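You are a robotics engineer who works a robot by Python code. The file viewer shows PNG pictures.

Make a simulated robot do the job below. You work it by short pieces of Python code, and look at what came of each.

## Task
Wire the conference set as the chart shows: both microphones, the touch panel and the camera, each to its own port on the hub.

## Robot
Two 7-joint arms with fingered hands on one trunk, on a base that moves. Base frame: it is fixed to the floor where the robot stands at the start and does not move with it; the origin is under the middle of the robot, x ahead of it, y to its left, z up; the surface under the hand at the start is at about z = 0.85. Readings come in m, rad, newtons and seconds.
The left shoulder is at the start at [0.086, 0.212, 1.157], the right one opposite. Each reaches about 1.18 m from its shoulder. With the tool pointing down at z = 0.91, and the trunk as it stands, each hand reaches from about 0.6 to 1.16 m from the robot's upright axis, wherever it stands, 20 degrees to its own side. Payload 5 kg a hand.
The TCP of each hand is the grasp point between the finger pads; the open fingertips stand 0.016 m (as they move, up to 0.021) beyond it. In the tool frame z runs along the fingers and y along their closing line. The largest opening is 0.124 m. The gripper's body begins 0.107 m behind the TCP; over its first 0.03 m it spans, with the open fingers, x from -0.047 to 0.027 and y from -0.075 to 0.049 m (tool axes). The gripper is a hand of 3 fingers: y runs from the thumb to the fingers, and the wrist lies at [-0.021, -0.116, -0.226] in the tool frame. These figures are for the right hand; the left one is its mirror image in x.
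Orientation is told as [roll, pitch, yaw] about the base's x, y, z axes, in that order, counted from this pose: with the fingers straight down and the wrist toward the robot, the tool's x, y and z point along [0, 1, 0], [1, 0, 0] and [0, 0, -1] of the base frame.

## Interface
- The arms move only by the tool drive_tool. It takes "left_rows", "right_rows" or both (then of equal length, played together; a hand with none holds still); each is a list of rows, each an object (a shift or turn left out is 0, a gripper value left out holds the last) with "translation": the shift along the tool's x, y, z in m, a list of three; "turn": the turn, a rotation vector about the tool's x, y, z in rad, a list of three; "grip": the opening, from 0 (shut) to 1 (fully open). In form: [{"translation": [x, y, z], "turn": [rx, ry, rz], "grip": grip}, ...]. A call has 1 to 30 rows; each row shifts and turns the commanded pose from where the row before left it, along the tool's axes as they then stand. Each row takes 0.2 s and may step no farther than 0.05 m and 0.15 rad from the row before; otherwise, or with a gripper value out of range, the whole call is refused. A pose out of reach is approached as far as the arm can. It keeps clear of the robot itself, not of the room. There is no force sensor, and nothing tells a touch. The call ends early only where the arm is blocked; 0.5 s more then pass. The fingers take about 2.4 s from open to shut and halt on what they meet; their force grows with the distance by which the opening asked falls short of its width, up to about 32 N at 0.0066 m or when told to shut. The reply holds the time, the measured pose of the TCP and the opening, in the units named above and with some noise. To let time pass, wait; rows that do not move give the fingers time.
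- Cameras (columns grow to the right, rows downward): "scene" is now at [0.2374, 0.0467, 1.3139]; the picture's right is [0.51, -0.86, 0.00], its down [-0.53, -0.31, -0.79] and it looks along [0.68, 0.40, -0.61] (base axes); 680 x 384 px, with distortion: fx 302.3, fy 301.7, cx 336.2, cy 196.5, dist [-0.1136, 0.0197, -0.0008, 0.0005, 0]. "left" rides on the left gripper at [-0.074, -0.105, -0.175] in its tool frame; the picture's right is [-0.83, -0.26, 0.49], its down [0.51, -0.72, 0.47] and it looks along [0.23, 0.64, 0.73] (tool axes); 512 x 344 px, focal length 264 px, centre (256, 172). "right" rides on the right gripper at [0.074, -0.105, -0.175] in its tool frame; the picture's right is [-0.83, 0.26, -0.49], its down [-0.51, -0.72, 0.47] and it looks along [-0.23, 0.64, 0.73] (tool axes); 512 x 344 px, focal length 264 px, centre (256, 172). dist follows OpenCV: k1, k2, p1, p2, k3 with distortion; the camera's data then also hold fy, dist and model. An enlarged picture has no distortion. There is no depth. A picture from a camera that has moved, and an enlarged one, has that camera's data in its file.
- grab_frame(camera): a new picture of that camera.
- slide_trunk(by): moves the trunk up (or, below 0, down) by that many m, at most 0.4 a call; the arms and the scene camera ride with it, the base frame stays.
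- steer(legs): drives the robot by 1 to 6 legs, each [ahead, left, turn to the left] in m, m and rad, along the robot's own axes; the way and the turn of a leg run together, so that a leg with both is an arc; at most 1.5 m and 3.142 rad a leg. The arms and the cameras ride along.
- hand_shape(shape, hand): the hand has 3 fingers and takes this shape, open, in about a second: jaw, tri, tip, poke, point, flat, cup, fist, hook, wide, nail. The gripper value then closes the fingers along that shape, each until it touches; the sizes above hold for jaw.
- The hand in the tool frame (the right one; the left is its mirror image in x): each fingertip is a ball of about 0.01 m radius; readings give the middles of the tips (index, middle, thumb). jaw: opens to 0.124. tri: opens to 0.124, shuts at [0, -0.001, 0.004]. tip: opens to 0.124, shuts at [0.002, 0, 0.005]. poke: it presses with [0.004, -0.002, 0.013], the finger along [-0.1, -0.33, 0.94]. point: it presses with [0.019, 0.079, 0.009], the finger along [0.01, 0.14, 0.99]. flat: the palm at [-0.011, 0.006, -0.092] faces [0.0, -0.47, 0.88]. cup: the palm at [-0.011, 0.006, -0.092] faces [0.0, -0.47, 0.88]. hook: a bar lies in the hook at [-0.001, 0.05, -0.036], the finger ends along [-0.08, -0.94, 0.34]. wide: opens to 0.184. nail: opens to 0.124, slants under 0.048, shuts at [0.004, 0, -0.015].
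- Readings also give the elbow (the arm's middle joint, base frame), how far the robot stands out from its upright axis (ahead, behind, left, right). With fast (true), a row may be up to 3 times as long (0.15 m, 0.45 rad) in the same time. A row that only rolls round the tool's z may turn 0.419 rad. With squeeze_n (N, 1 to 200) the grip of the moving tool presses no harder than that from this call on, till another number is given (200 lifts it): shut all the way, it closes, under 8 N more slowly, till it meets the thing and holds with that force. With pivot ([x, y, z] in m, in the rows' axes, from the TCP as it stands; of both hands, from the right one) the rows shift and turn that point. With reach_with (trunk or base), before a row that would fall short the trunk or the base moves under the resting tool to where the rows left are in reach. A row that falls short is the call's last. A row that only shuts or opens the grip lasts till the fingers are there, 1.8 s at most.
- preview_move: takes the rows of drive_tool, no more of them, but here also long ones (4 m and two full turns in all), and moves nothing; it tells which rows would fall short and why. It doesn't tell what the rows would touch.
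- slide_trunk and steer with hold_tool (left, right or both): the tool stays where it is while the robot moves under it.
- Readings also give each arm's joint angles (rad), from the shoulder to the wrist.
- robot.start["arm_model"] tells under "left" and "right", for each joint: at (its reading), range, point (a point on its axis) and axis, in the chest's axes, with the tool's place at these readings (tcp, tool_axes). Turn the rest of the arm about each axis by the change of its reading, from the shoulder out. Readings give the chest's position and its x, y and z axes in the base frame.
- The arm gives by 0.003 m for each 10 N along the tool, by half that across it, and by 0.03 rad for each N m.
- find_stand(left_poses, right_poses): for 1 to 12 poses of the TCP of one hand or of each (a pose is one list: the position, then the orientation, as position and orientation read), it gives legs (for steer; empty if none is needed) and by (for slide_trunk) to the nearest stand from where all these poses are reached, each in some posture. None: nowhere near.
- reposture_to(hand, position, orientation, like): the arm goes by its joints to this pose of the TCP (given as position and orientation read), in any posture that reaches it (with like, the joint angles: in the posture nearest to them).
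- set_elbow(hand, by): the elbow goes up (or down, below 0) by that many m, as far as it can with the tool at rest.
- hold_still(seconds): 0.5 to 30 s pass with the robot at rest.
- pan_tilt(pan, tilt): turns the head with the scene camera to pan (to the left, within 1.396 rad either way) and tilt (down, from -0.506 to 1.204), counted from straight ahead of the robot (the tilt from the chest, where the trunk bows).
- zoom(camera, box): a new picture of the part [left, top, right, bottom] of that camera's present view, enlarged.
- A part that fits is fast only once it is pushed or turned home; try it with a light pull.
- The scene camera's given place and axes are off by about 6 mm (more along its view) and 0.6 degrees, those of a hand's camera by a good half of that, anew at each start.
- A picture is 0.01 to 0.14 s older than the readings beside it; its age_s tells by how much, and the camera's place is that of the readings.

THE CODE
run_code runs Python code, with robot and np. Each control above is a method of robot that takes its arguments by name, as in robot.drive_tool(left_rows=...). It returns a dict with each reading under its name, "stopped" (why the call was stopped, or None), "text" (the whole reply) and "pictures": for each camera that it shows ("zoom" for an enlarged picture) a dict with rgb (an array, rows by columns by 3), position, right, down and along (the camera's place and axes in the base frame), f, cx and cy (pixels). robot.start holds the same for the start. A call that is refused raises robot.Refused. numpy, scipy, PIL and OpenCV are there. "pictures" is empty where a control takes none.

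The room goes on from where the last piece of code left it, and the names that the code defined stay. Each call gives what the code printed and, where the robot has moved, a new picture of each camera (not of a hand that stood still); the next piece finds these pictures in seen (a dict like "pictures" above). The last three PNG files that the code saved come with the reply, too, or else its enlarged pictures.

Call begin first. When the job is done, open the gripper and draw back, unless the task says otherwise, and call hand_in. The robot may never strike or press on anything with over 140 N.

Request:
begin()

```text
The code runs in /workdir/runs/start0.
t: 0.0
left_position: [0.6764, 0.513, 1.1857]
left_orientation: [0.001, 0.001, 0.001]
left_grip_width: 0.1237
left_shape: jaw
left_fingertips: [[-0.0091, 0.0706, 0.004], [0.0164, 0.071, 0.0055], [0.0002, -0.0723, 0.0025]]
left_joint angles: [1.573, 1.047, -0.143, 1.803, 1.129, -1.911, 0.29]
left_elbow: [0.307, 0.626, 1.0561]
right_position: [0.791, -0.0885, 1.1859]
right_orientation: [-0.001, 0.0, -0.001]
right_grip_width: 0.1236
right_shape: jaw
right_fingertips: [[0.0099, 0.0704, 0.004], [-0.016, 0.0721, 0.005], [0.0001, -0.0718, 0.002]]
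right_joint angles: [1.936, 0.412, -0.693, 1.737, 0.806, -2.011, 0.791]
right_elbow: [0.5305, -0.3878, 1.0937]
trunk travel left (down, up): [-0.35, 0.213]
robot x, y, heading: [-0.0012, -0.0005, 0.001]
stands out: [0.887, 0.284, 0.713, 0.475]
chest position: [0.0689, 0.0003, 1.1682]
chest axes: [[0.8428, 0.0, -0.5382], [0.0, 1.0, 0.0], [0.5382, 0.0, 0.8428]]
head pan, tilt: [0.538, 0.661]
at 0 s; pictures: scene, right, left
```

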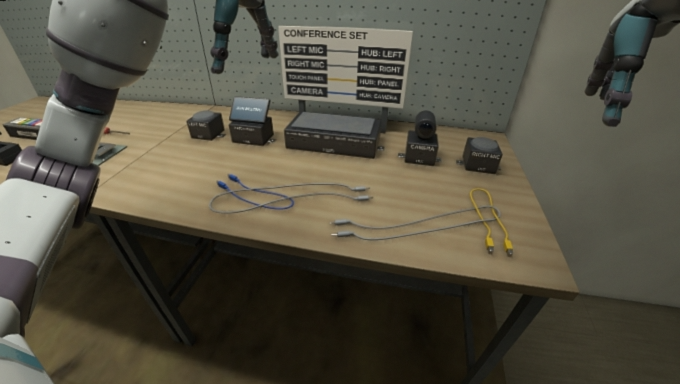

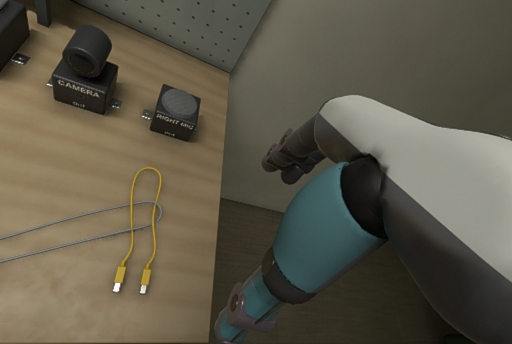

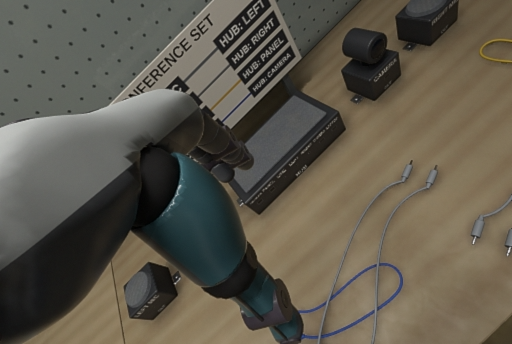

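```python
from PIL import Image
import cv2, json
print(robot.start.keys())
def save(p,name):
    Image.fromarray(p['rgb']).save(name)
r=robot.zoom(camera='scene',box=[265,15,425,115]); p=r['pictures']['zoom']; save(p,'a.png'); print({k:v for k,v in p.items() if k!='rgb'}, p['rgb'].shape)
r=robot.zoom(camera='scene',box=[270,95,400,170]); save(r['pictures']['zoom'],'b.png')
r=robot.zoom(camera='scene',box=[175,85,300,160]); save(r['pictures']['zoom'],'c.png')
print(robot.start['arm_model'])
print({k:{a:b for a,b in v.items() if a!='rgb'} for k,v in robot.start['pictures'].items()})
```

```text
dict_keys(['stopped', 'text', 't', 'left_position', 'left_orientation', 'left_grip_width', 'left_shape', 'left_fingertips', 'left_joint angles', 'left_elbow', 'right_position', 'right_orientation', 'right_grip_width', 'right_shape', 'right_fingertips', 'right_joint angles', 'right_elbow', 'trunk travel left (down, up)', 'robot x, y, heading', 'stands out', 'chest position', 'chest axes', 'head pan, tilt', 'pictures', 'arm_model'])
{'position': array([0.2374, 0.0467, 1.3139]), 'right': array([ 0.5127, -0.8586,  0.    ]), 'down': array([-0.527 , -0.3147, -0.7894]), 'along': array([ 0.6778,  0.4047, -0.6139]), 'f': 1067.2, 'cx': 307.0, 'cy': 675.2, 'age_s': 0.118} (385, 680, 3)
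{'left': {'at': [1.57307, 1.04685, -0.14242, 1.80327, 1.12993, -1.91183, 0.28903], 'range': [[-1.15192, 2.96706], [-0.40143, 2.56563], [-2.56563, 2.56563], [0.03491, 2.51327], [-2.86234, 2.86234], [-2.00713, 2.00713], [-3.00197, 3.00197]], 'point': [[0.02, 0.1279, 0.0], [0.02, 0.2117, 0.0], [0.0918, 0.336, 0.0002], [0.2636, 0.6234, 0.0361], [0.2824, 0.6151, 0.1804], [0.2831, 0.5345, 0.4697], [0.3346, 0.5345, 0.4505]], 'axis': [[0.0, -1.0, 0.0], [-0.0022, 0.0, 1.0], [-0.5003, -0.8659, -0.0011], [0.8574, -0.4952, -0.14], [-0.0022, 0.2685, -0.9633], [-0.0995, -0.9585, -0.267], [-0.937, -0.0001, 0.3493]], 'slides': [False, False, False, False, False, False, False], 'tcp': [0.502, 0.5132, 0.3419], 'tool_axes': [[-0.0001, 1.0, 0.0], [0.8429, 0.0001, 0.5381], [0.5381, 0.0, -0.8429]]}, 'right': {'at': [1.93592, 0.4126, -0.69307, 1.7366, 0.80704, -2.0101, 0.79081], 'range': [[-1.15192, 2.96706], [-0.40143, 2.56563], [-2.56563, 2.56563], [0.03491, 2.51327], [-2.86234, 2.86234], [-2.00713, 2.00713], [-3.00197, 3.00197]], 'point': [[0.02, -0.128, 0.0], [0.02, -0.2117, 0.0], [0.1428, -0.2693, 0.047], [0.4281, -0.3825, 0.1856], [0.4333, -0.3024, 0.3073], [0.3804, -0.1091, 0.5309], [0.4319, -0.1091, 0.5117]], 'axis': [[0.0, -1.0, 0.0], [0.3571, 0.0, -0.9341], [0.8557, -0.401, 0.3272], [-0.5163, -0.7047, 0.4867], [-0.1761, 0.6435, 0.7449], [0.2482, -0.7033, 0.6662], [0.937, -0.0001, -0.3492]], 'slides': [False, False, False, False, False, False, False], 'tcp': [0.5993, -0.0878, 0.4032], 'tool_axes': [[0.0001, 1.0, 0.0], [0.8428, 0.0, 0.5382], [0.5382, -0.0001, -0.8428]]}}
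{'scene': {'position': array([0.2374, 0.0467, 1.3139]), 'right': array([ 0.5127, -0.8586,  0.    ]), 'down': array([-0.527 , -0.3147, -0.7894]), 'along': array([ 0.6778,  0.4047, -0.6139]), 'f': 302.3, 'cx': 336.2, 'cy': 196.5, 'fy': 301.7, 'dist': array([-0.1136,  0.0197, -0.0008,  0.0005,  0.    ]), 'model': 'radial', 'age_s': 0.118}, 'right': {'position': array([ 0.6867, -0.0133,  1.3596]), 'right': array([ 0.2624, -0.8299,  0.4923]), 'down': array([-0.7215, -0.5076, -0.471 ]), 'along': array([ 0.6408, -0.2316, -0.732 ]), 'f': 264.1, 'cx': 256.0, 'cy': 172.0, 'age_s': 0.124}, 'left': {'position': array([0.571 , 0.4404, 1.3608]), 'right': array([-0.26  , -0.8301, -0.4932]), 'down': array([-0.7219,  0.5063, -0.4717]), 'along': array([ 0.6413,  0.2334, -0.7309]), 'f': 264.1, 'cx': 256.0, 'cy': 172.0, 'age_s': 0.134}}
at 0 s; pictures: a.png, b.png, c.png
```

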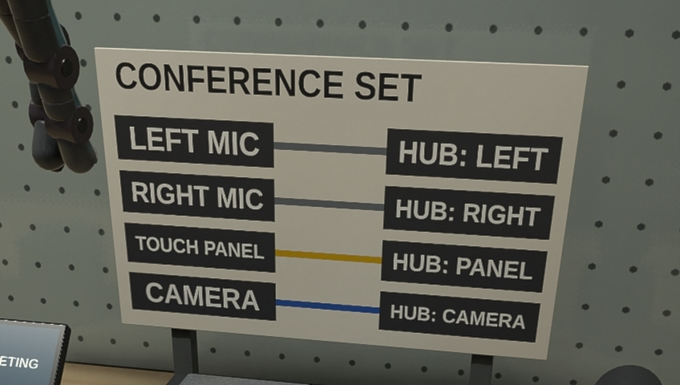

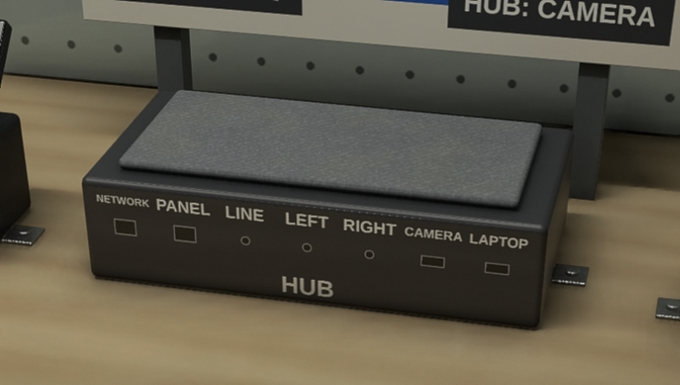

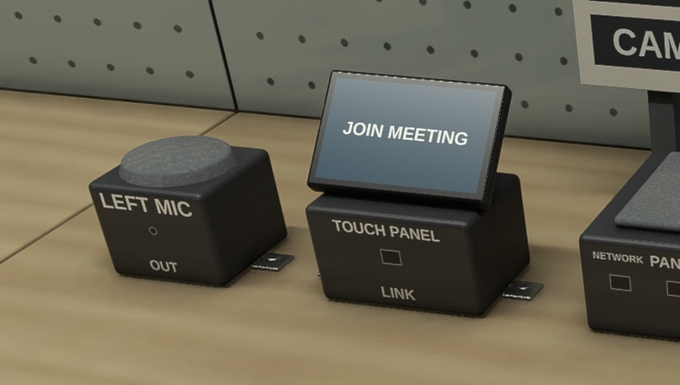

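```python
r=robot.zoom(camera='scene',box=[390,100,515,185]); save(r['pictures']['zoom'],'a.png')
r=robot.zoom(camera='scene',box=[200,160,385,235]); save(r['pictures']['zoom'],'b.png')
r=robot.zoom(camera='scene',box=[320,175,530,270]); save(r['pictures']['zoom'],'c.png')
```

```text
at 0 s; pictures: a.png, b.png, c.png
```

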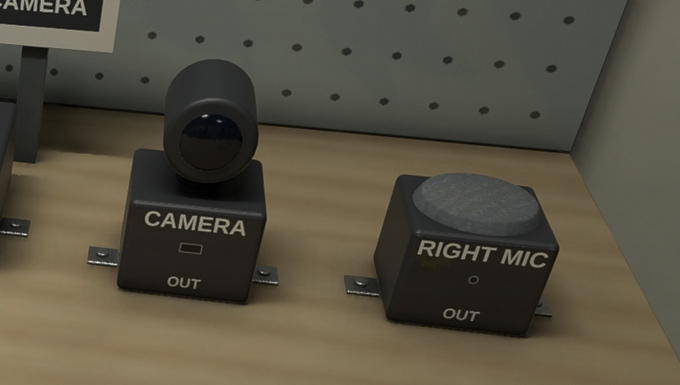

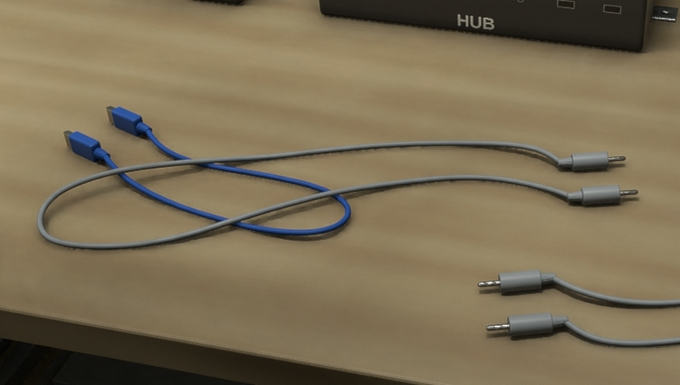

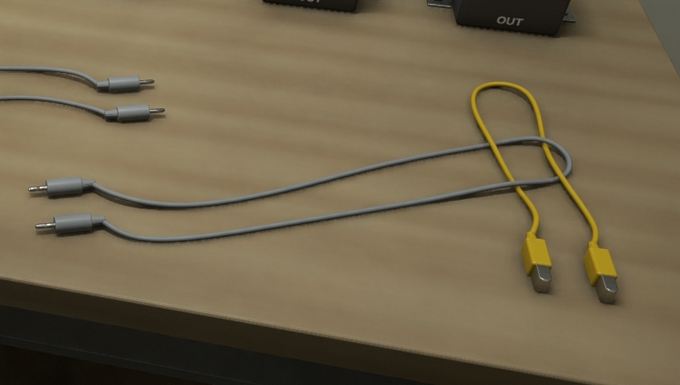

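```python
from scipy.spatial.transform import Rotation as Rot
def ray(p,u,v):
    if 'dist' in p and p.get('dist') is not None and np.any(np.abs(p['dist'])>0):
        K=np.array([[p['f'],0,p['cx']],[0,p.get('fy',p['f']),p['cy']],[0,0,1]])
        x,y=cv2.undistortPointsIter(np.array([[[u,v]]],float),K,np.array(p['dist'],float),None,None,(3,100,1e-9))[0,0]
    else:
        x=(u-p['cx'])/p['f']; y=(v-p['cy'])/p.get('fy',p['f'])
    d=x*np.array(p['right'])+y*np.array(p['down'])+np.array(p['along'])
    return np.array(p['position'],float), d/np.linalg.norm(d)
def onz(p,u,v,z):
    o,d=ray(p,u,v); return o+d*(z-o[2])/d[2]
def proj(p,X):
    X=np.array(X,float)-p['position']
    x=X@p['right']/(X@p['along']); y=X@p['down']/(X@p['along'])
    if 'dist' in p and p.get('dist') is not None:
        k1,k2,p1,p2,k3=p['dist']; r2=x*x+y*y; s=1+k1*r2+k2*r2*r2+k3*r2**3
        x,y=x*s+2*p1*x*y+p2*(r2+2*x*x), y*s+p1*(r2+2*y*y)+2*p2*x*y
    return np.array([p['f']*x+p['cx'],p.get('fy',p['f'])*y+p['cy']])
def tri(obs):
    A=np.zeros((3,3));b=np.zeros(3);rs=[]
    for p,u,v in obs:
        o,d=ray(p,u,v);M=np.eye(3)-np.outer(d,d);A+=M;b+=M@o;rs.append((o,M))
    X=np.linalg.solve(A,b)
    return X,[float(np.linalg.norm(M@(X-o))) for o,M in rs]
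np.set_printoptions(precision=4,suppress=True,linewidth=150)
S=robot.start['pictures']
s=S['scene']
print(tri([(s,490,252),(S['right'],117,291)]))
print(tri([(s,510,256),(S['right'],143,293)]))
print(tri([(s,369,188),(S['left'],411,161)]))
print(tri([(s,372,198),(S['left'],436,166)]))
for n,uv in dict(tabFR=(577,292),tabBR=(506,133),tabF2=(93,205),hubL=(285,148),hubR=(374,158),lm1=(192,138),lm2=(214,140),tp1=(232,142),tp2=(262,146),cam1=(404,162),cam2=(435,165),rm1=(465,170),rm2=(497,174),b1=(228,176),b2=(217,182),g1=(369,188),g2=(372,198),g3=(332,222),g4=(331,235),y1=(490,252),y2=(510,256)).items():
    print(n,onz(s,*uv,0.85))
```

```text
(array([ 0.7638, -0.0217,  0.8388]), [0.0018267329567682477, 0.0018267329567682364])
(array([ 0.7762, -0.0618,  0.8366]), [0.0007128780870514244, 0.0007128780870514932])
(array([0.8365, 0.3005, 0.8433]), [0.0030677262624865392, 0.0030677262624861823])
(array([0.803 , 0.2749, 0.8432]), [0.003976236697713346, 0.003976236697713392])
tabFR [ 0.7293 -0.1889  0.85  ]
tabBR [1.3874 0.0164 0.85  ]
tabF2 [0.3935 0.8769 0.85  ]
hubL [0.882 0.621 0.85 ]
hubR [0.9697 0.3518 0.85  ]
lm1 [0.7771 0.952  0.85  ]
lm2 [0.8054 0.869  0.85  ]
tp1 [0.8258 0.8024 0.85  ]
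tp2 [0.855  0.6944 0.85  ]
cam1 [0.995  0.2658 0.85  ]
cam2 [1.0273 0.1811 0.85  ]
rm1 [1.0471 0.0973 0.85  ]
rm2 [1.0759 0.0106 0.85  ]
b1 [0.6749 0.6591 0.85  ]
b2 [0.6386 0.6635 0.85  ]
g1 [0.8242 0.2978 0.85  ]
g2 [0.79   0.2729 0.85  ]
g3 [0.6641 0.3125 0.85  ]
g4 [0.6278 0.2928 0.85  ]
y1 [ 0.7516 -0.0183  0.85  ]
y2 [ 0.7611 -0.0581  0.85  ]
at 0 s; pictures: none, as the robot has not moved
```

```python
R0=np.array([[0,1,0],[1,0,0],[0,0,-1.]]).T
def rpy2R(o): return Rot.from_euler('xyz',o).as_matrix()@R0
def R2rpy(R): return Rot.from_matrix(R@R0.T).as_euler('xyz')
st={}
def upd(r):
    global st
    st={**st,**{k:v for k,v in r.items() if k not in('pictures',)}}
    if r.get('stopped'): print('STOPPED:',r['stopped'])
    return r
upd(robot.start)
def pose(h): return np.array(st[h+'_position']), rpy2R(st[h+'_orientation'])
r=upd(robot.steer(legs=[[0,0,0.305],[0.08,0.17,0]]))
print(r['text'])
r=upd(robot.pan_tilt(pan=0,tilt=0.66))
print(r['text'])
```

```text
t: 3.2
left_position: [0.5281, 0.8728, 1.187]
left_orientation: [0.002, 0.0, 0.291]
left_grip_width: 0.1237
left_shape: jaw
left_fingertips: [[-0.0091, 0.0706, 0.004], [0.0164, 0.071, 0.0055], [0.0002, -0.0723, 0.0025]]
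left_joint angles: [1.573, 1.047, -0.141, 1.803, 1.129, -1.911, 0.29]
left_elbow: [0.1477, 0.8738, 1.0555]
right_position: [0.8112, 0.3298, 1.1864]
right_orientation: [0.002, 0.0, 0.292]
right_grip_width: 0.1238
right_shape: jaw
right_fingertips: [[0.0099, 0.0704, 0.004], [-0.016, 0.0721, 0.005], [0.0001, -0.0718, 0.002]]
right_joint angles: [1.936, 0.414, -0.693, 1.737, 0.806, -2.011, 0.791]
right_elbow: [0.6487, -0.0252, 1.096]
trunk travel left (down, up): [-0.35, 0.213]
robot x, y, heading: [0.0312, 0.1864, 0.291]
stands out: [0.887, 0.285, 0.712, 0.476]
chest position: [0.094, 0.2064, 1.168]
chest axes: [[0.8073, 0.2432, -0.5378], [-0.2878, 0.9577, 0.0011], [0.5153, 0.1539, 0.8431]]
head pan, tilt: [0.538, 0.661]
t: 4.6
left_position: [0.5277, 0.8748, 1.1862]
left_orientation: [0.0, 0.0, 0.291]
left_grip_width: 0.1237
left_shape: jaw
left_fingertips: [[-0.0091, 0.0706, 0.004], [0.0164, 0.071, 0.0055], [0.0002, -0.0723, 0.0025]]
left_joint angles: [1.573, 1.047, -0.143, 1.803, 1.129, -1.911, 0.29]
left_elbow: [0.1477, 0.8738, 1.0555]
right_position: [0.8113, 0.3317, 1.1856]
right_orientation: [0.0, 0.0, 0.292]
right_grip_width: 0.1238
right_shape: jaw
right_fingertips: [[0.0099, 0.0704, 0.004], [-0.016, 0.0721, 0.005], [0.0001, -0.0718, 0.002]]
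right_joint angles: [1.936, 0.412, -0.693, 1.737, 0.806, -2.011, 0.791]
right_elbow: [0.6444, -0.025, 1.0952]
trunk travel left (down, up): [-0.35, 0.213]
robot x, y, heading: [0.0313, 0.1869, 0.291]
stands out: [0.887, 0.284, 0.713, 0.475]
chest position: [0.0943, 0.2077, 1.1689]
chest axes: [[0.8071, 0.2428, -0.5382], [-0.2881, 0.9576, 0.0], [0.5153, 0.1551, 0.8428]]
head pan, tilt: [0.0, 0.661]
at 5 s; pictures: scene, right, left
```

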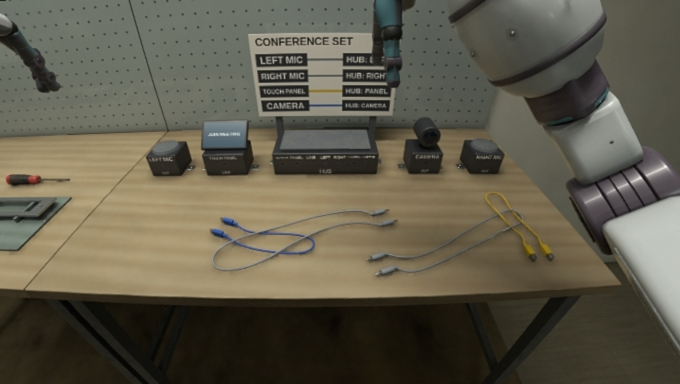

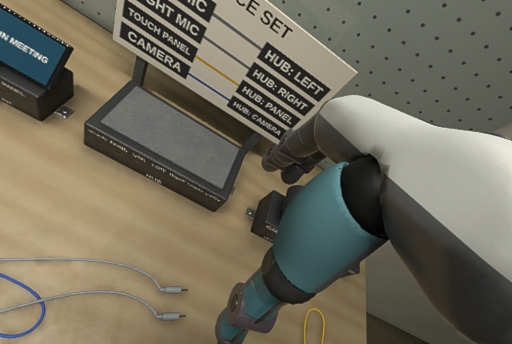

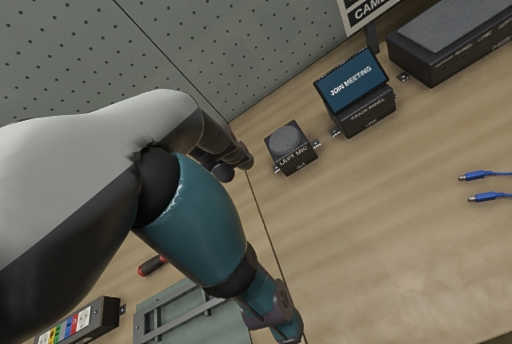

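```python
def Z(cam,box,name=None):
    r=robot.zoom(camera=cam,box=[float(b) for b in box]); p=r['pictures']['zoom']
    if name: save(p,name)
    return p
def Zc(cam,u,v,k=6,name=None):
    W,H=(680,384) if cam=='scene' else (512,344)
    w,h=W/k,H/k
    u=min(max(u,w/2),W-w/2); v=min(max(v,h/2),H-h/2)
    return Z(cam,[u-w/2,v-h/2,u+w/2,v+h/2],name)
s1=dict(seen)
za=Zc('scene',520,228,4.5,'a.png'); zb=Zc('scene',250,235,5,'b.png'); zc=Zc('scene',385,243,5,'c.png')
```

```text
at 5 s; pictures: a.png, b.png, c.png
```

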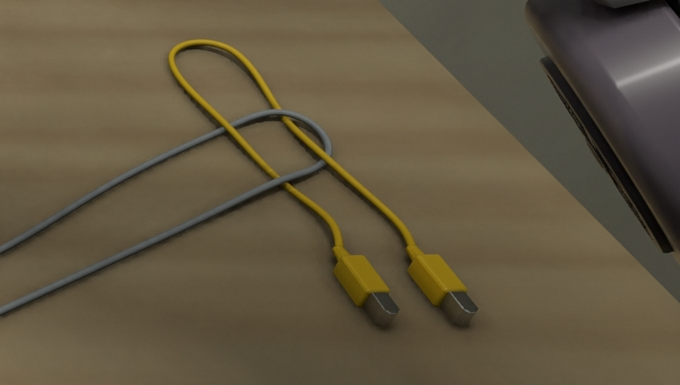

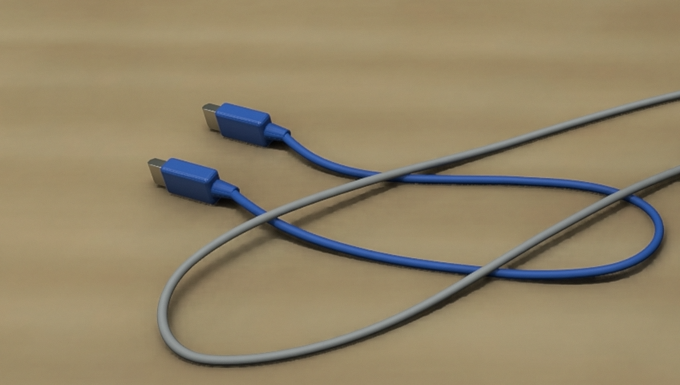

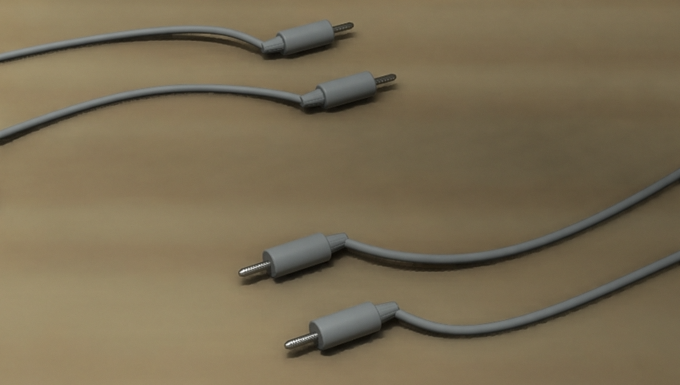

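```python
TH=0.30
def Rz(a): return Rot.from_euler('z',a).as_matrix()
def mkrows(p0,Ra,p1,Rb,step=0.04,astep=0.12,grip=None,n=None):
    dp=np.array(p1)-p0; rv=Rot.from_matrix(Ra.T@Rb).as_rotvec()
    if n is None: n=int(max(1,np.ceil(np.linalg.norm(dp)/step),np.ceil(np.linalg.norm(rv)/astep)))
    rows=[];R=Ra.copy()
    for i in range(n):
        row={'translation':(R.T@dp/n).tolist(),'turn':(rv/n).tolist()}
        if grip is not None: row['grip']=float(grip)
        rows.append(row); R=R@Rot.from_rotvec(rv/n).as_matrix()
    return rows
def show(h):
    print(h,'p',np.array(st[h+'_position']),'o',np.array(st[h+'_orientation']),'w',st[h+'_grip_width'],'q',st[h+'_joint angles'])
def drive(h,rows,**kw):
    for i in range(0,len(rows),30):
        r=upd(robot.drive_tool(**{h+'_rows':rows[i:i+30]},**kw))
        if r.get('stopped'): break
    return r
def goto(h,p1,R1=None,step=0.04,astep=0.12,grip=None,**kw):
    p0,Ra=pose(h)
    if R1 is None: R1=Ra
    return drive(h,mkrows(p0,Ra,p1,R1,step,astep,grip),**kw)
def prev(h,p1,R1):
    p0,Ra=pose(h)
    return robot.preview_move(**{h+'_rows':mkrows(p0,Ra,p1,R1,0.1,0.25)})['text']
r=upd(robot.hand_shape(shape='nail',hand='right')); r=upd(robot.hand_shape(shape='nail',hand='left'))
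print(r['text'])
s=s1['scene']
for n,uv in dict(hubL=(273,174),hubR=(378,174),lm=(166,176),tp=(227,175),cam=(424,174),rm=(484,174),y1=(533,259),y2=(550,259),b1=(221,219),b2=(211,231),g1=(388,210),g2=(397,221),g3=(368,260),g4=(376,275),fe1=(30,292),fe2=(620,284)).items():
    X=onz(s,*uv,0.838);print(n,X,Rz(-TH)@X)
print(prev('right',[0.9,0.4,0.9],rpy2R([0,0,TH+np.pi/2])))
print(prev('left',[0.85,0.6,0.9],rpy2R([0,0,TH-np.pi/2])))
```

```text
t: 6.5
left_position: [0.5276, 0.8747, 1.1863]
left_orientation: [0.0, 0.0, 0.293]
left_grip_width: 0.119
left_shape: nail
left_fingertips: [[-0.0011, 0.0669, 0.0042], [0.0128, -0.0043, -0.0516], [0.0002, -0.0723, 0.0025]]
left_joint angles: [1.573, 1.047, -0.143, 1.803, 1.129, -1.911, 0.29]
left_elbow: [0.1477, 0.8738, 1.0555]
right_position: [0.8113, 0.3316, 1.1856]
right_orientation: [0.0, 0.0, 0.292]
right_grip_width: 0.116
right_shape: nail
right_fingertips: [[0.0016, 0.0702, 0.0034], [-0.0122, -0.0031, -0.0562], [-0.0001, -0.0726, 0.0019]]
right_joint angles: [1.936, 0.412, -0.693, 1.737, 0.806, -2.011, 0.791]
right_elbow: [0.6444, -0.025, 1.0952]
trunk travel left (down, up): [-0.35, 0.213]
robot x, y, heading: [0.0313, 0.1869, 0.291]
stands out: [0.874, 0.284, 0.713, 0.475]
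chest position: [0.0942, 0.2077, 1.1689]
chest axes: [[0.8071, 0.2428, -0.5381], [-0.2881, 0.9576, 0.0], [0.5153, 0.155, 0.8429]]
head pan, tilt: [0.0, 0.661]
hubL [0.9027 0.6401 0.838 ] [1.0515 0.3447 0.838 ]
hubR [0.9887 0.3533 0.838 ] [1.0489 0.0454 0.838 ]
lm [0.8041 0.9429 0.838 ] [1.0468 0.6632 0.838 ]
tp [0.8603 0.7666 0.838 ] [1.0484 0.4781 0.838 ]
cam [1.0277 0.2263 0.838 ] [ 1.0487 -0.0875  0.838 ]
rm [1.0815 0.0541 0.838 ] [ 1.0492 -0.2679  0.838 ]
y1 [ 0.7673 -0.0233  0.838 ] [ 0.7261 -0.249   0.838 ]
y2 [ 0.777  -0.0613  0.838 ] [ 0.7242 -0.2882  0.838 ]
b1 [0.6916 0.6743 0.838 ] [0.86   0.4398 0.838 ]
b2 [0.649  0.6733 0.838 ] [0.819  0.4514 0.838 ]
g1 [0.8393 0.3009 0.838 ] [0.8907 0.0395 0.838 ]
g2 [0.8058 0.2743 0.838 ] [0.8509 0.024  0.838 ]
g3 [0.6715 0.3147 0.838 ] [0.7345 0.1022 0.838 ]
g4 [0.6389 0.2918 0.838 ] [0.6966 0.0899 0.838 ]
fe1 [0.3779 0.9339 0.838 ] [0.637  0.7805 0.838 ]
fe2 [ 0.7419 -0.1968  0.838 ] [ 0.6506 -0.4073  0.838 ]
every row is in reach
right fingertips at the last pose, as now bent (base frame): [[0.879, 0.466, 0.897], [0.914, 0.4, 0.956], [0.922, 0.33, 0.898]]
every row is in reach
left fingertips at the last pose, as now bent (base frame): [[0.87, 0.535, 0.896], [0.862, 0.607, 0.955], [0.83, 0.668, 0.898]]
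at 7 s; pictures: scene, right, left
```

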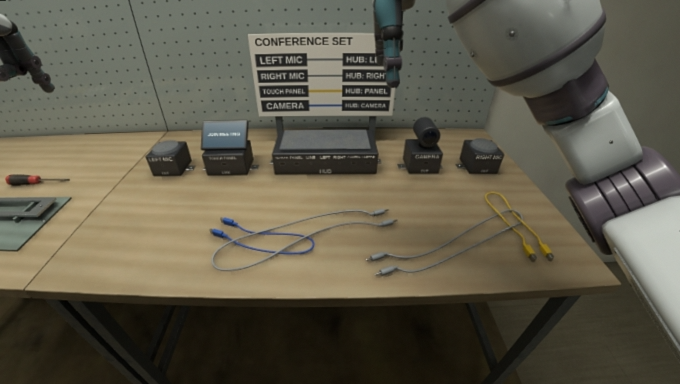

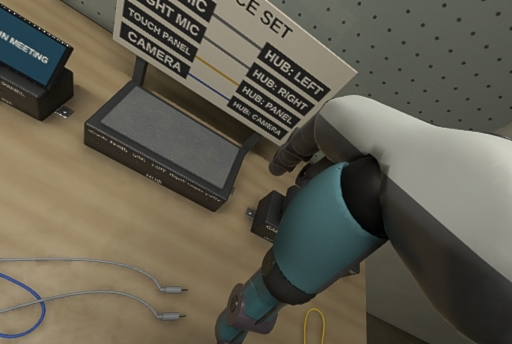

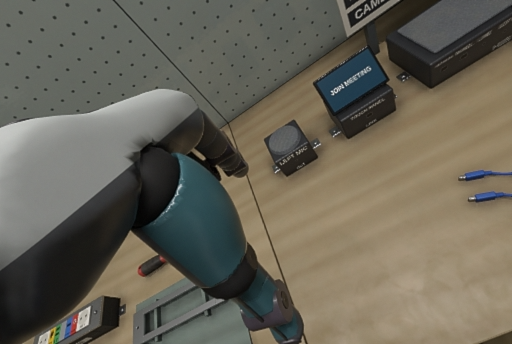

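```python
def B(u,w=None,z=None):
    v=np.array(u,float) if w is None else np.array([u,w,z],float)
    return Rz(TH)@v
def T(X): return Rz(-TH)@np.array(X,float)
def RT(yaw,pitch=0,roll=0):
    # tool down, yaw in table frame; then pitch about table w axis, roll about table u axis
    return Rz(TH)@Rot.from_euler('x',roll).as_matrix()@Rot.from_euler('y',pitch).as_matrix()@Rz(yaw)@R0
print(prev('right',B(0.88,0.08,1.0),RT(np.pi/2)))
goto('right',B(0.88,0.08,1.0),RT(np.pi/2)); show('right')
r=upd(robot.drive_tool(right_rows=[{'grip':0.1}])); print(r['right_grip_width'],r['right_fingertips'])
r=upd(robot.drive_tool(right_rows=[{}]*3)); print(r['right_grip_width'],r['right_fingertips'])
```

```text
every row is in reach
right fingertips at the last pose, as now bent (base frame): [[0.796, 0.403, 0.997], [0.831, 0.336, 1.056], [0.839, 0.267, 0.998]]
right p [0.8178 0.3365 0.9999] o [-0.003 -0.006  1.867] w 0.116 q [1.73, 0.485, -0.717, 1.452, 1.562, -1.672, -0.75]
0.0106 [[0.0058, 0.0126, -0.0155], [-0.013, -0.0038, -0.0585], [0.0035, -0.0148, -0.0182]]
0.0112 [[0.0051, 0.0156, -0.0145], [-0.013, -0.0043, -0.058], [0.0029, -0.0173, -0.0161]]
at 17 s; pictures: scene, right
```

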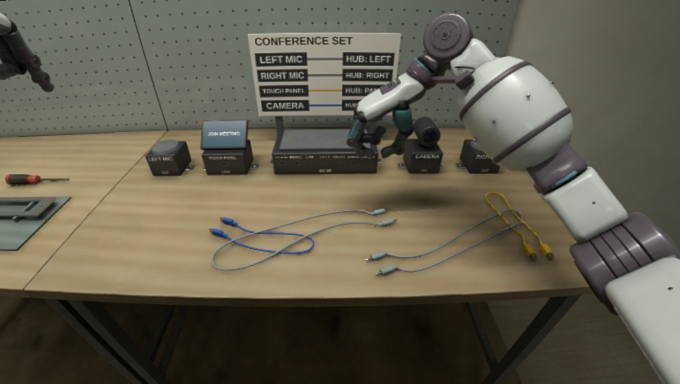

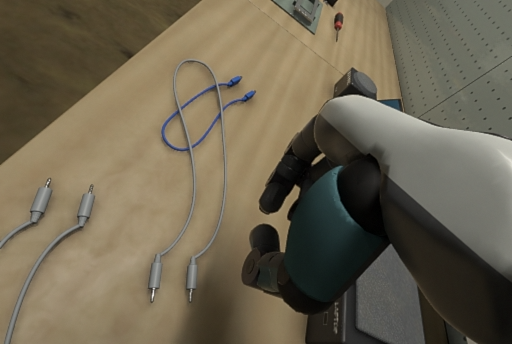

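```python
s2=dict(seen)
za=Zc('scene',380,130,5,'a.png'); zb=Zc('right',270,230,3,'b.png'); zc=Zc('right',175,280,5,'c.png'); print(zc['rgb'].shape,zc['f'])
```

```text
(344, 512, 3) 1320.4
at 17 s; pictures: a.png, b.png, c.png
```

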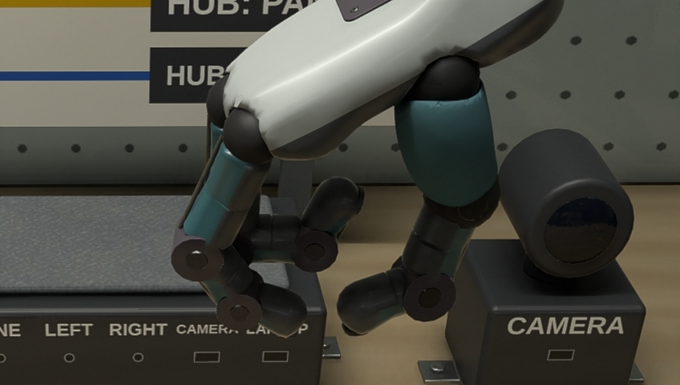

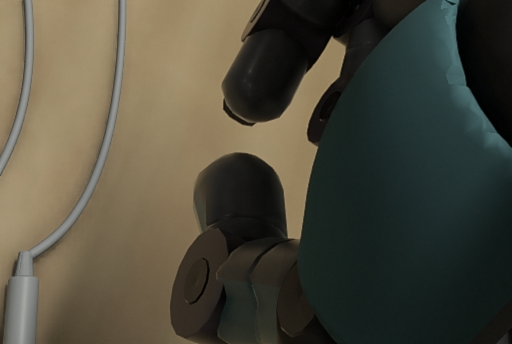

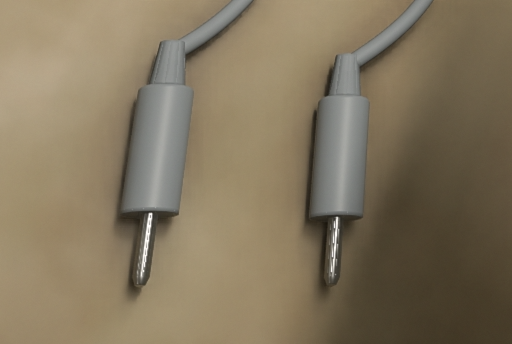

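```python
ims=[]
for sh in ['tip','tri','jaw']:
    upd(robot.hand_shape(shape=sh,hand='right'))
    r=upd(robot.drive_tool(right_rows=[{'grip':0.1}])); r=upd(robot.drive_tool(right_rows=[{}]*3)); print(sh,r['right_grip_width'],r['right_fingertips'])
    a=Zc('scene',380,140,5); b=Zc('right',270,230,3)
    im=np.zeros((385,680+512,3),np.uint8); im[:a['rgb'].shape[0],:680]=a['rgb']; im[:344,680:]=b['rgb']
    Image.fromarray(im).save(sh+'.png')
```

```text
tip 0.0112 [[0.0032, 0.0157, 0.0049], [-0.013, -0.0043, -0.058], [0.0, -0.0177, 0.0035]]
tri 0.0095 [[0.0113, 0.0163, 0.0048], [-0.012, 0.0161, 0.0055], [0.0001, -0.0173, 0.0046]]
jaw 0.0112 [[0.0072, 0.0164, 0.005], [-0.0163, 0.0157, 0.0049], [0.0001, -0.0172, 0.0042]]
at 30 s; pictures: scene, tip.png, tri.png, jaw.png
```

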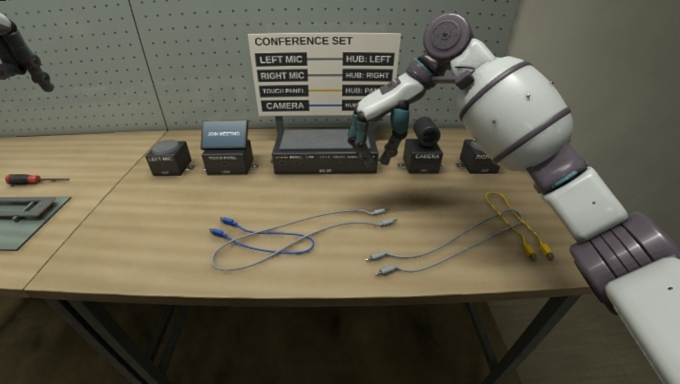

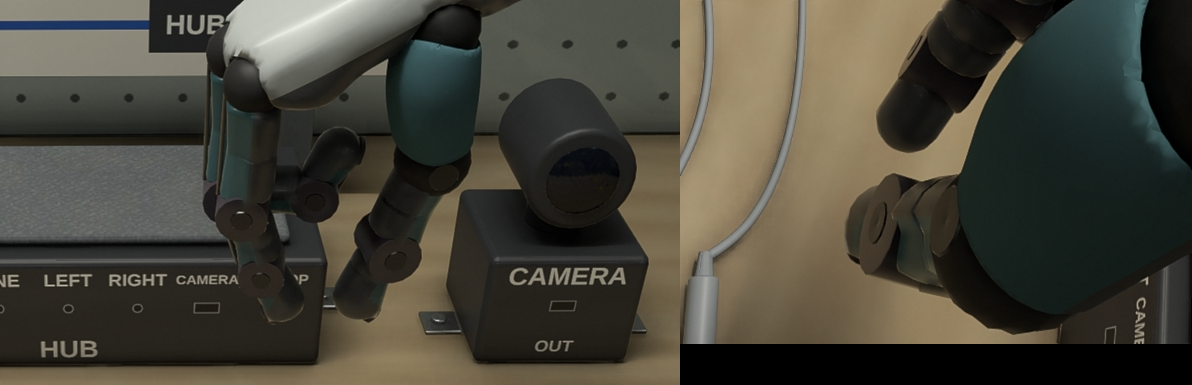

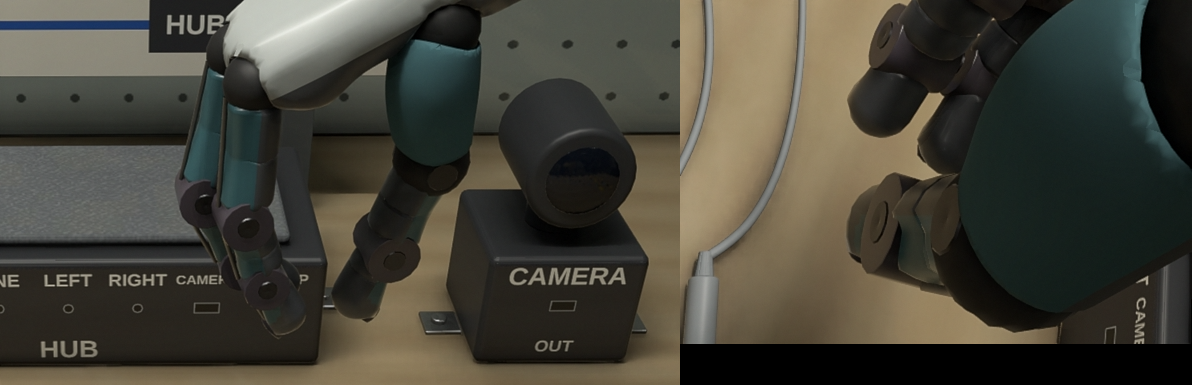

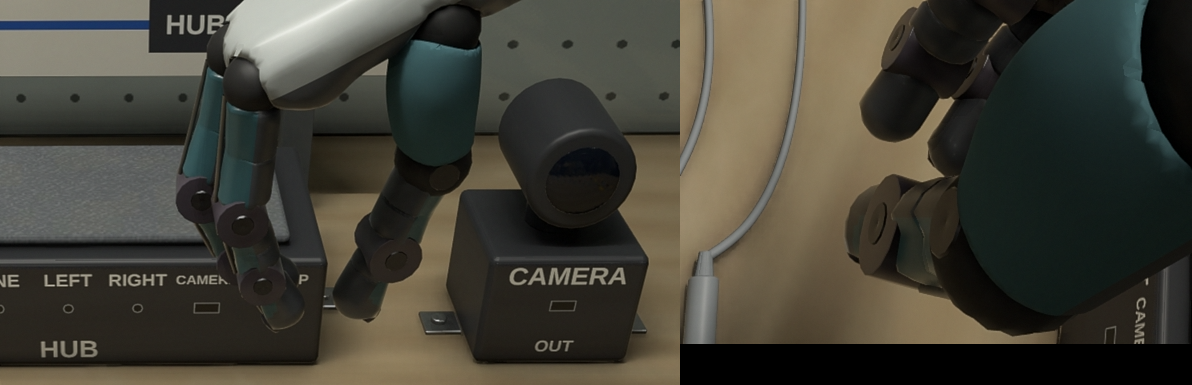

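```python
upd(robot.hand_shape(shape='tip',hand='right')); upd(robot.hand_shape(shape='tip',hand='left'))
upd(robot.drive_tool(right_rows=[{'grip':0.1}],left_rows=[{'grip':0.1}]))
# camera mounts from start data
MT={}
for h in ['left','right']:
    p=robot.start['pictures'][h]; P=np.array(robot.start[h+'_position']); R=rpy2R(robot.start[h+'_orientation'])
    MT[h]=(R.T@(p['position']-P), R.T@np.array([p['right'],p['down'],p['along']]).T)
    print(h,MT[h])
def lookpos(h,X,R,dist,uv):
    c,Rc=MT[h]; d=np.array([(uv[0]-256)/264,(uv[1]-172)/264,1]); d/=np.linalg.norm(d)
    cam=np.array(X)-dist*(R@Rc@d)
    return cam-R@c, cam
R=RT(0,-0.55)
P,c=lookpos('right',B(1.049,0.17,0.87),R,0.30,(140,170)); print(T(P),T(c))
print(prev('right',P,R))
```

```text
left (array([-0.0723, -0.1056, -0.1751]), array([[-0.8303,  0.5065,  0.232 ],
       [-0.2603, -0.7209,  0.6423],
       [ 0.4926,  0.4729,  0.7305]]))
right (array([ 0.0749, -0.1044, -0.1738]), array([[-0.8301, -0.5078, -0.2302],
       [ 0.2632, -0.721 ,  0.641 ],
       [-0.4915,  0.4715,  0.7322]]))
[0.9689 0.0571 0.9214] [0.7891 0.132  1.015 ]
every row is in reach
right fingertips at the last pose, as now bent (base frame): [[0.922, 0.348, 0.924], [0.881, 0.319, 0.967], [0.896, 0.337, 0.909]]
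at 34 s; pictures: scene, left
```

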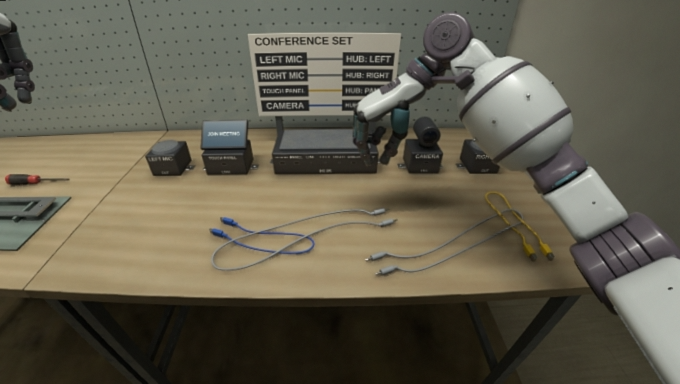

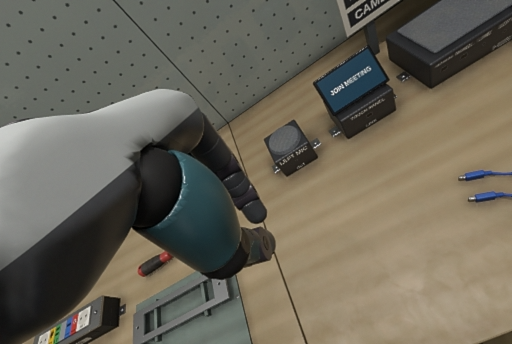

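```python
P=P+np.array([0,0,0.015])
goto('right',P+np.array([0,0,0.05]),R); goto('right',P,R); show('right')
for i in range(3):
    r=robot.grab_frame(camera='right'); p=r['pictures']['right']; print(p['position'],p['along'],r.get('right_position'),r.get('right_orientation'))
def ZX(cam,X,k=6,name=None):
    p=robot.grab_frame(camera=cam)['pictures'][cam]
    u,v=proj(p,X); return Zc(cam,u,v,k,name)
za=ZX('right',B(1.049,0.27,0.87),5,'a.png'); zb=ZX('right',B(1.049,0.18,0.87),5,'b.png'); zc=ZX('right',B(1.049,0.10,0.87),5,'c.png')
```

```text
right p [0.9104 0.3375 0.9371] o [ 0.    -0.552  0.302] w 0.0108 q [1.299, 0.469, -0.632, 1.895, 0.072, -1.243, 0.74]
[0.7143 0.3547 1.0306] [ 0.9561  0.0549 -0.2879] None None
[0.7143 0.3547 1.0306] [ 0.9561  0.0549 -0.2879] None None
[0.7143 0.3547 1.0306] [ 0.9561  0.0549 -0.2879] None None
at 39 s; pictures: scene, right, a.png, b.png, c.png
```

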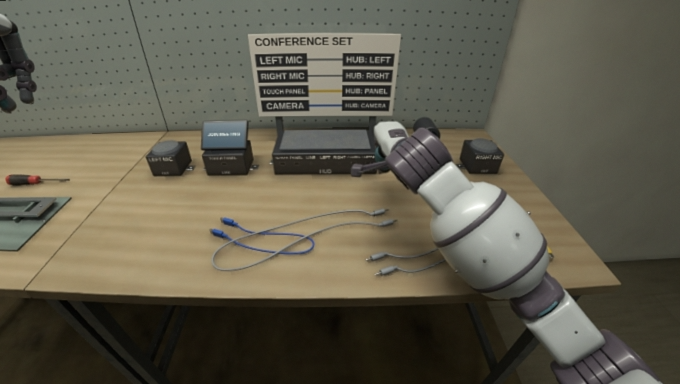

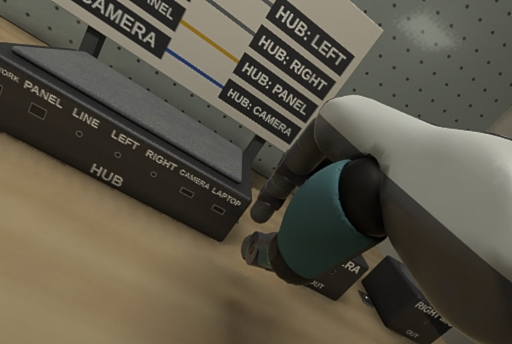

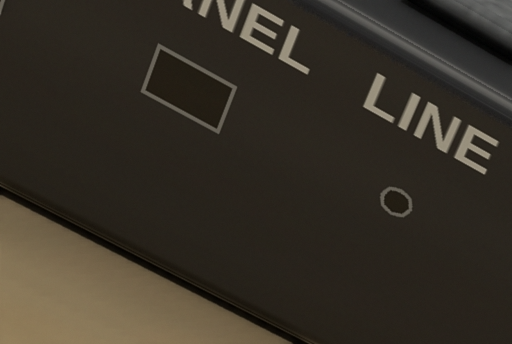

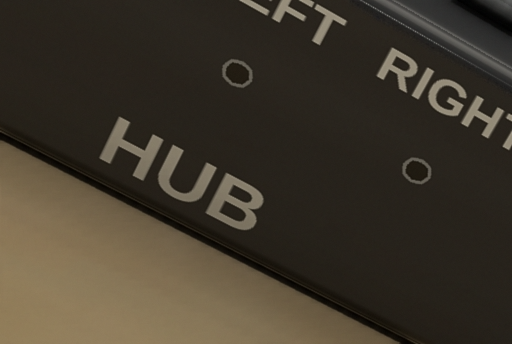

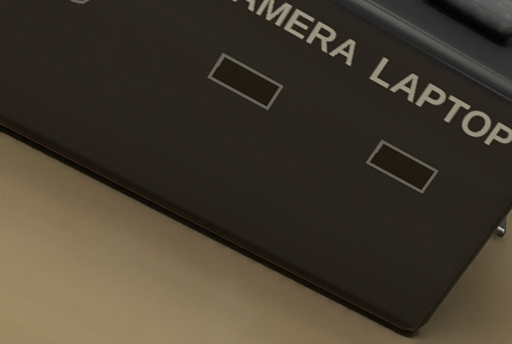

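```python
def projN(p,X):
    X=np.asarray(X,float)-p['position']
    d=X@p['along']; x=X@p['right']/d; y=X@p['down']/d
    if p.get('dist') is not None:
        k1,k2,p1,p2,k3=p['dist']; r2=x*x+y*y; s=1+k1*r2+k2*r2*r2+k3*r2**3
        x,y=x*s+2*p1*x*y+p2*(r2+2*x*x), y*s+p1*(r2+2*y*y)+2*p2*x*y
    return np.stack([p['f']*x+p['cx'],p.get('fy',p['f'])*y+p['cy']],-1)
def rect(p,O,ex,ey,nx,ny,res):
    # image centred at O; columns along ex, rows along ey
    a=(np.arange(nx)-(nx-1)/2)*res; b=(np.arange(ny)-(ny-1)/2)*res
    X=O+a[None,:,None]*ex+b[:,None,None]*ey
    uv=projN(p,X).astype(np.float32)
    return cv2.remap(p['rgb'],uv[...,0]-0.5,uv[...,1]-0.5,cv2.INTER_CUBIC,borderValue=0)
EW=B(0,-1,0); EZ=np.array([0,0,-1.]); EU=B(1,0,0)
a=rect(za,B(1.049,0.27,0.875),EW,EZ,680,400,0.00015); b=rect(zb,B(1.049,0.18,0.875),EW,EZ,680,400,0.00015); c=rect(zc,B(1.049,0.10,0.875),EW,EZ,680,400,0.00015)
Image.fromarray(np.vstack([a,b,c])).save('a.png')
```

```text
at 39 s; pictures: a.png
```

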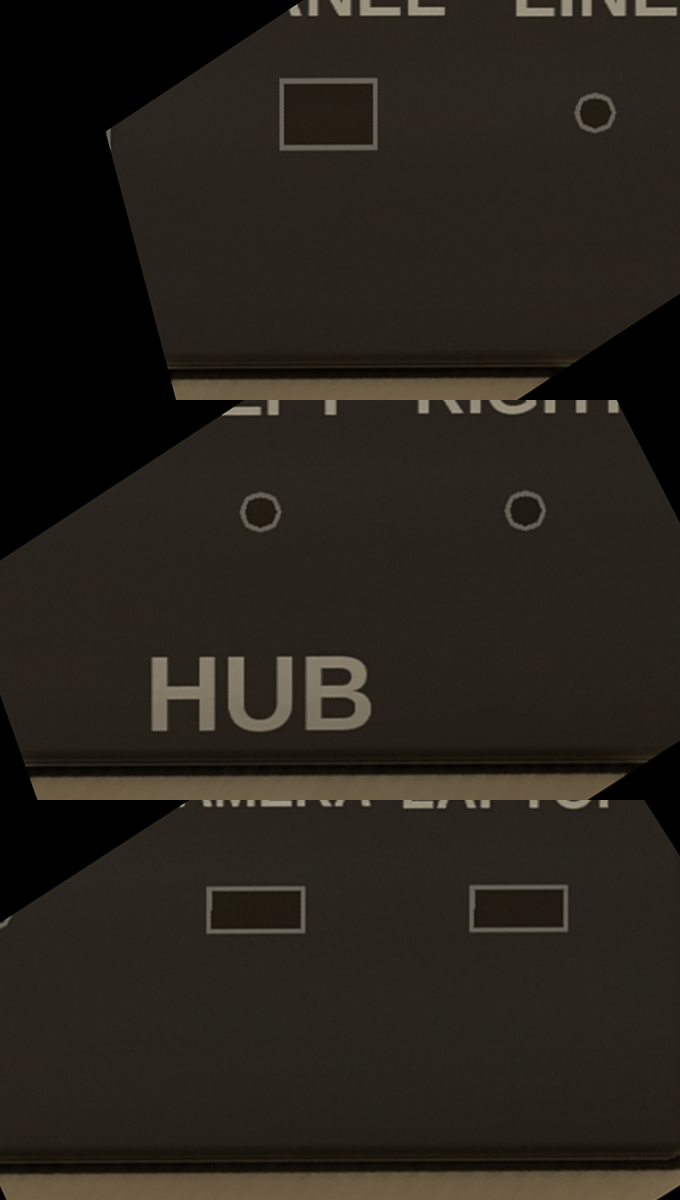

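```python
PORT={'LM':(0.663,'j'),'TP':(0.478,'e'),'NET':(0.312,'e'),'PANEL':(0.272,'e'),'LINE':(0.232,'j'),'LEFT':(0.192,'j'),'RIGHT':(0.152,'j'),'CAMERA':(0.112,'u'),'LAPTOP':(0.072,'u'),'CAM':(-0.088,'u'),'RM':(-0.268,'j')}
PX={k:B(1.052,v[0],0.885) for k,v in PORT.items()}
RES=0.0001
def templ(kind):
    n=201; a=(np.arange(n*4)-(n*4-1)/2)*RES/4; X,Y=np.meshgrid(a,a)
    if kind=='j': d=np.hypot(X,Y)-0.00262
    else:
        hw,hh=(0.007,0.00505) if kind=='e' else (0.007,0.0032)
        d=np.maximum(np.abs(X)-hw,np.abs(Y)-hh)
    t=np.where(np.abs(d)<0.00037,1.0,np.where(d<0,-0.1,0.0)).astype(np.float32)
    t=cv2.GaussianBlur(cv2.resize(t,(n,n),interpolation=cv2.INTER_AREA),(0,0),2)
    mx,my={'j':(45,45),'e':(90,70),'u':(90,52)}[kind]
    return t[100-my:101+my,100-mx:101+mx]
TPL={k:templ(k) for k in 'jeu'}
CAL={c:np.zeros(6) for c in ['scene','left','right']}
def fix(p,cam,c=None):
    c=CAL[cam] if c is None else c
    Rc=np.array([p['right'],p['down'],p['along']]).T
    U,_,Vt=np.linalg.svd(Rc); Rc=U@Vt
    R2=Rc@Rot.from_rotvec(c[3:]).as_matrix()
    q=dict(p); q['position']=p['position']+Rc@c[:3]; q['right'],q['down'],q['along']=R2.T; q['raw']=p; q['cam']=cam
    return q
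def findport(q,name,rng=0.014):
    n=int(2*rng/RES)+181
    im=rect(q,PX[name],EW,EZ,n,n,RES).astype(np.float32).mean(2)
    t=TPL[PORT[name][1]]
    m=cv2.matchTemplate(im,t,cv2.TM_CCOEFF_NORMED); m[~np.isfinite(m)]=0
    _,sc,_,(x,y)=cv2.minMaxLoc(m)
    dx=dy=0
    if 0<x<m.shape[1]-1 and 0<y<m.shape[0]-1:
        dx=0.5*(m[y,x-1]-m[y,x+1])/(m[y,x-1]-2*m[y,x]+m[y,x+1]); dy=0.5*(m[y-1,x]-m[y+1,x])/(m[y-1,x]-2*m[y,x]+m[y+1,x])
    cx=x+dx+(t.shape[1]-1)/2-(n-1)/2; cy=y+dy+(t.shape[0]-1)/2-(n-1)/2
    X=PX[name]+cx*RES*EW+cy*RES*EZ
    return X,projN(q,X),sc
def light(p): return {k:v for k,v in p.items() if k!='rgb'}
OBS=[]
def survey(cam,names=None,thr=0.7):
    f=fix(robot.grab_frame(camera=cam)['pictures'][cam],cam); H,W=f['rgb'].shape[:2]; out=[]
    for n in names or PORT:
        if (PX[n]-f['position'])@f['along']<0.05: continue
        u,v=projN(f,PX[n])
        if not(10<u<W-10 and 10<v<H-10): continue
        z=Zc(cam,u,v,6); q=fix(z,cam)
        X,uv,sc=findport(q,n)
        if sc>thr: OBS.append((cam,n,light(z),uv,sc,st['t'])); out.append((n,np.round(T(X)[1:],4).tolist(),round(sc,2)))
    print(cam,out)
survey('right'); survey('scene')
```

```text
right [('PANEL', [0.2734, 0.8862], 0.95), ('LINE', [0.2329, 0.8864], 0.93), ('LEFT', [0.1926, 0.8865], 0.93), ('RIGHT', [0.1525, 0.8868], 0.93), ('CAMERA', [0.1124, 0.8869], 0.93), ('LAPTOP', [0.0726, 0.8871], 0.94), ('RM', [-0.2725, 0.8885], 0.97)]
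scene [('LM', [0.6645, 0.8718], 0.93), ('TP', [0.4798, 0.8722], 0.96), ('NET', [0.3134, 0.8726], 0.96), ('PANEL', [0.2737, 0.8726], 0.96), ('LINE', [0.2341, 0.8728], 0.96), ('LEFT', [0.1946, 0.8725], 0.95), ('RIGHT', [0.155, 0.8729], 0.96), ('CAMERA', [0.1155, 0.8726], 0.7), ('LAPTOP', [0.076, 0.8729], 0.74), ('RM', [-0.2691, 0.8736], 0.94)]
at 39 s; pictures: 078_zoom.png, 079_zoom.png, 080_zoom.png
```

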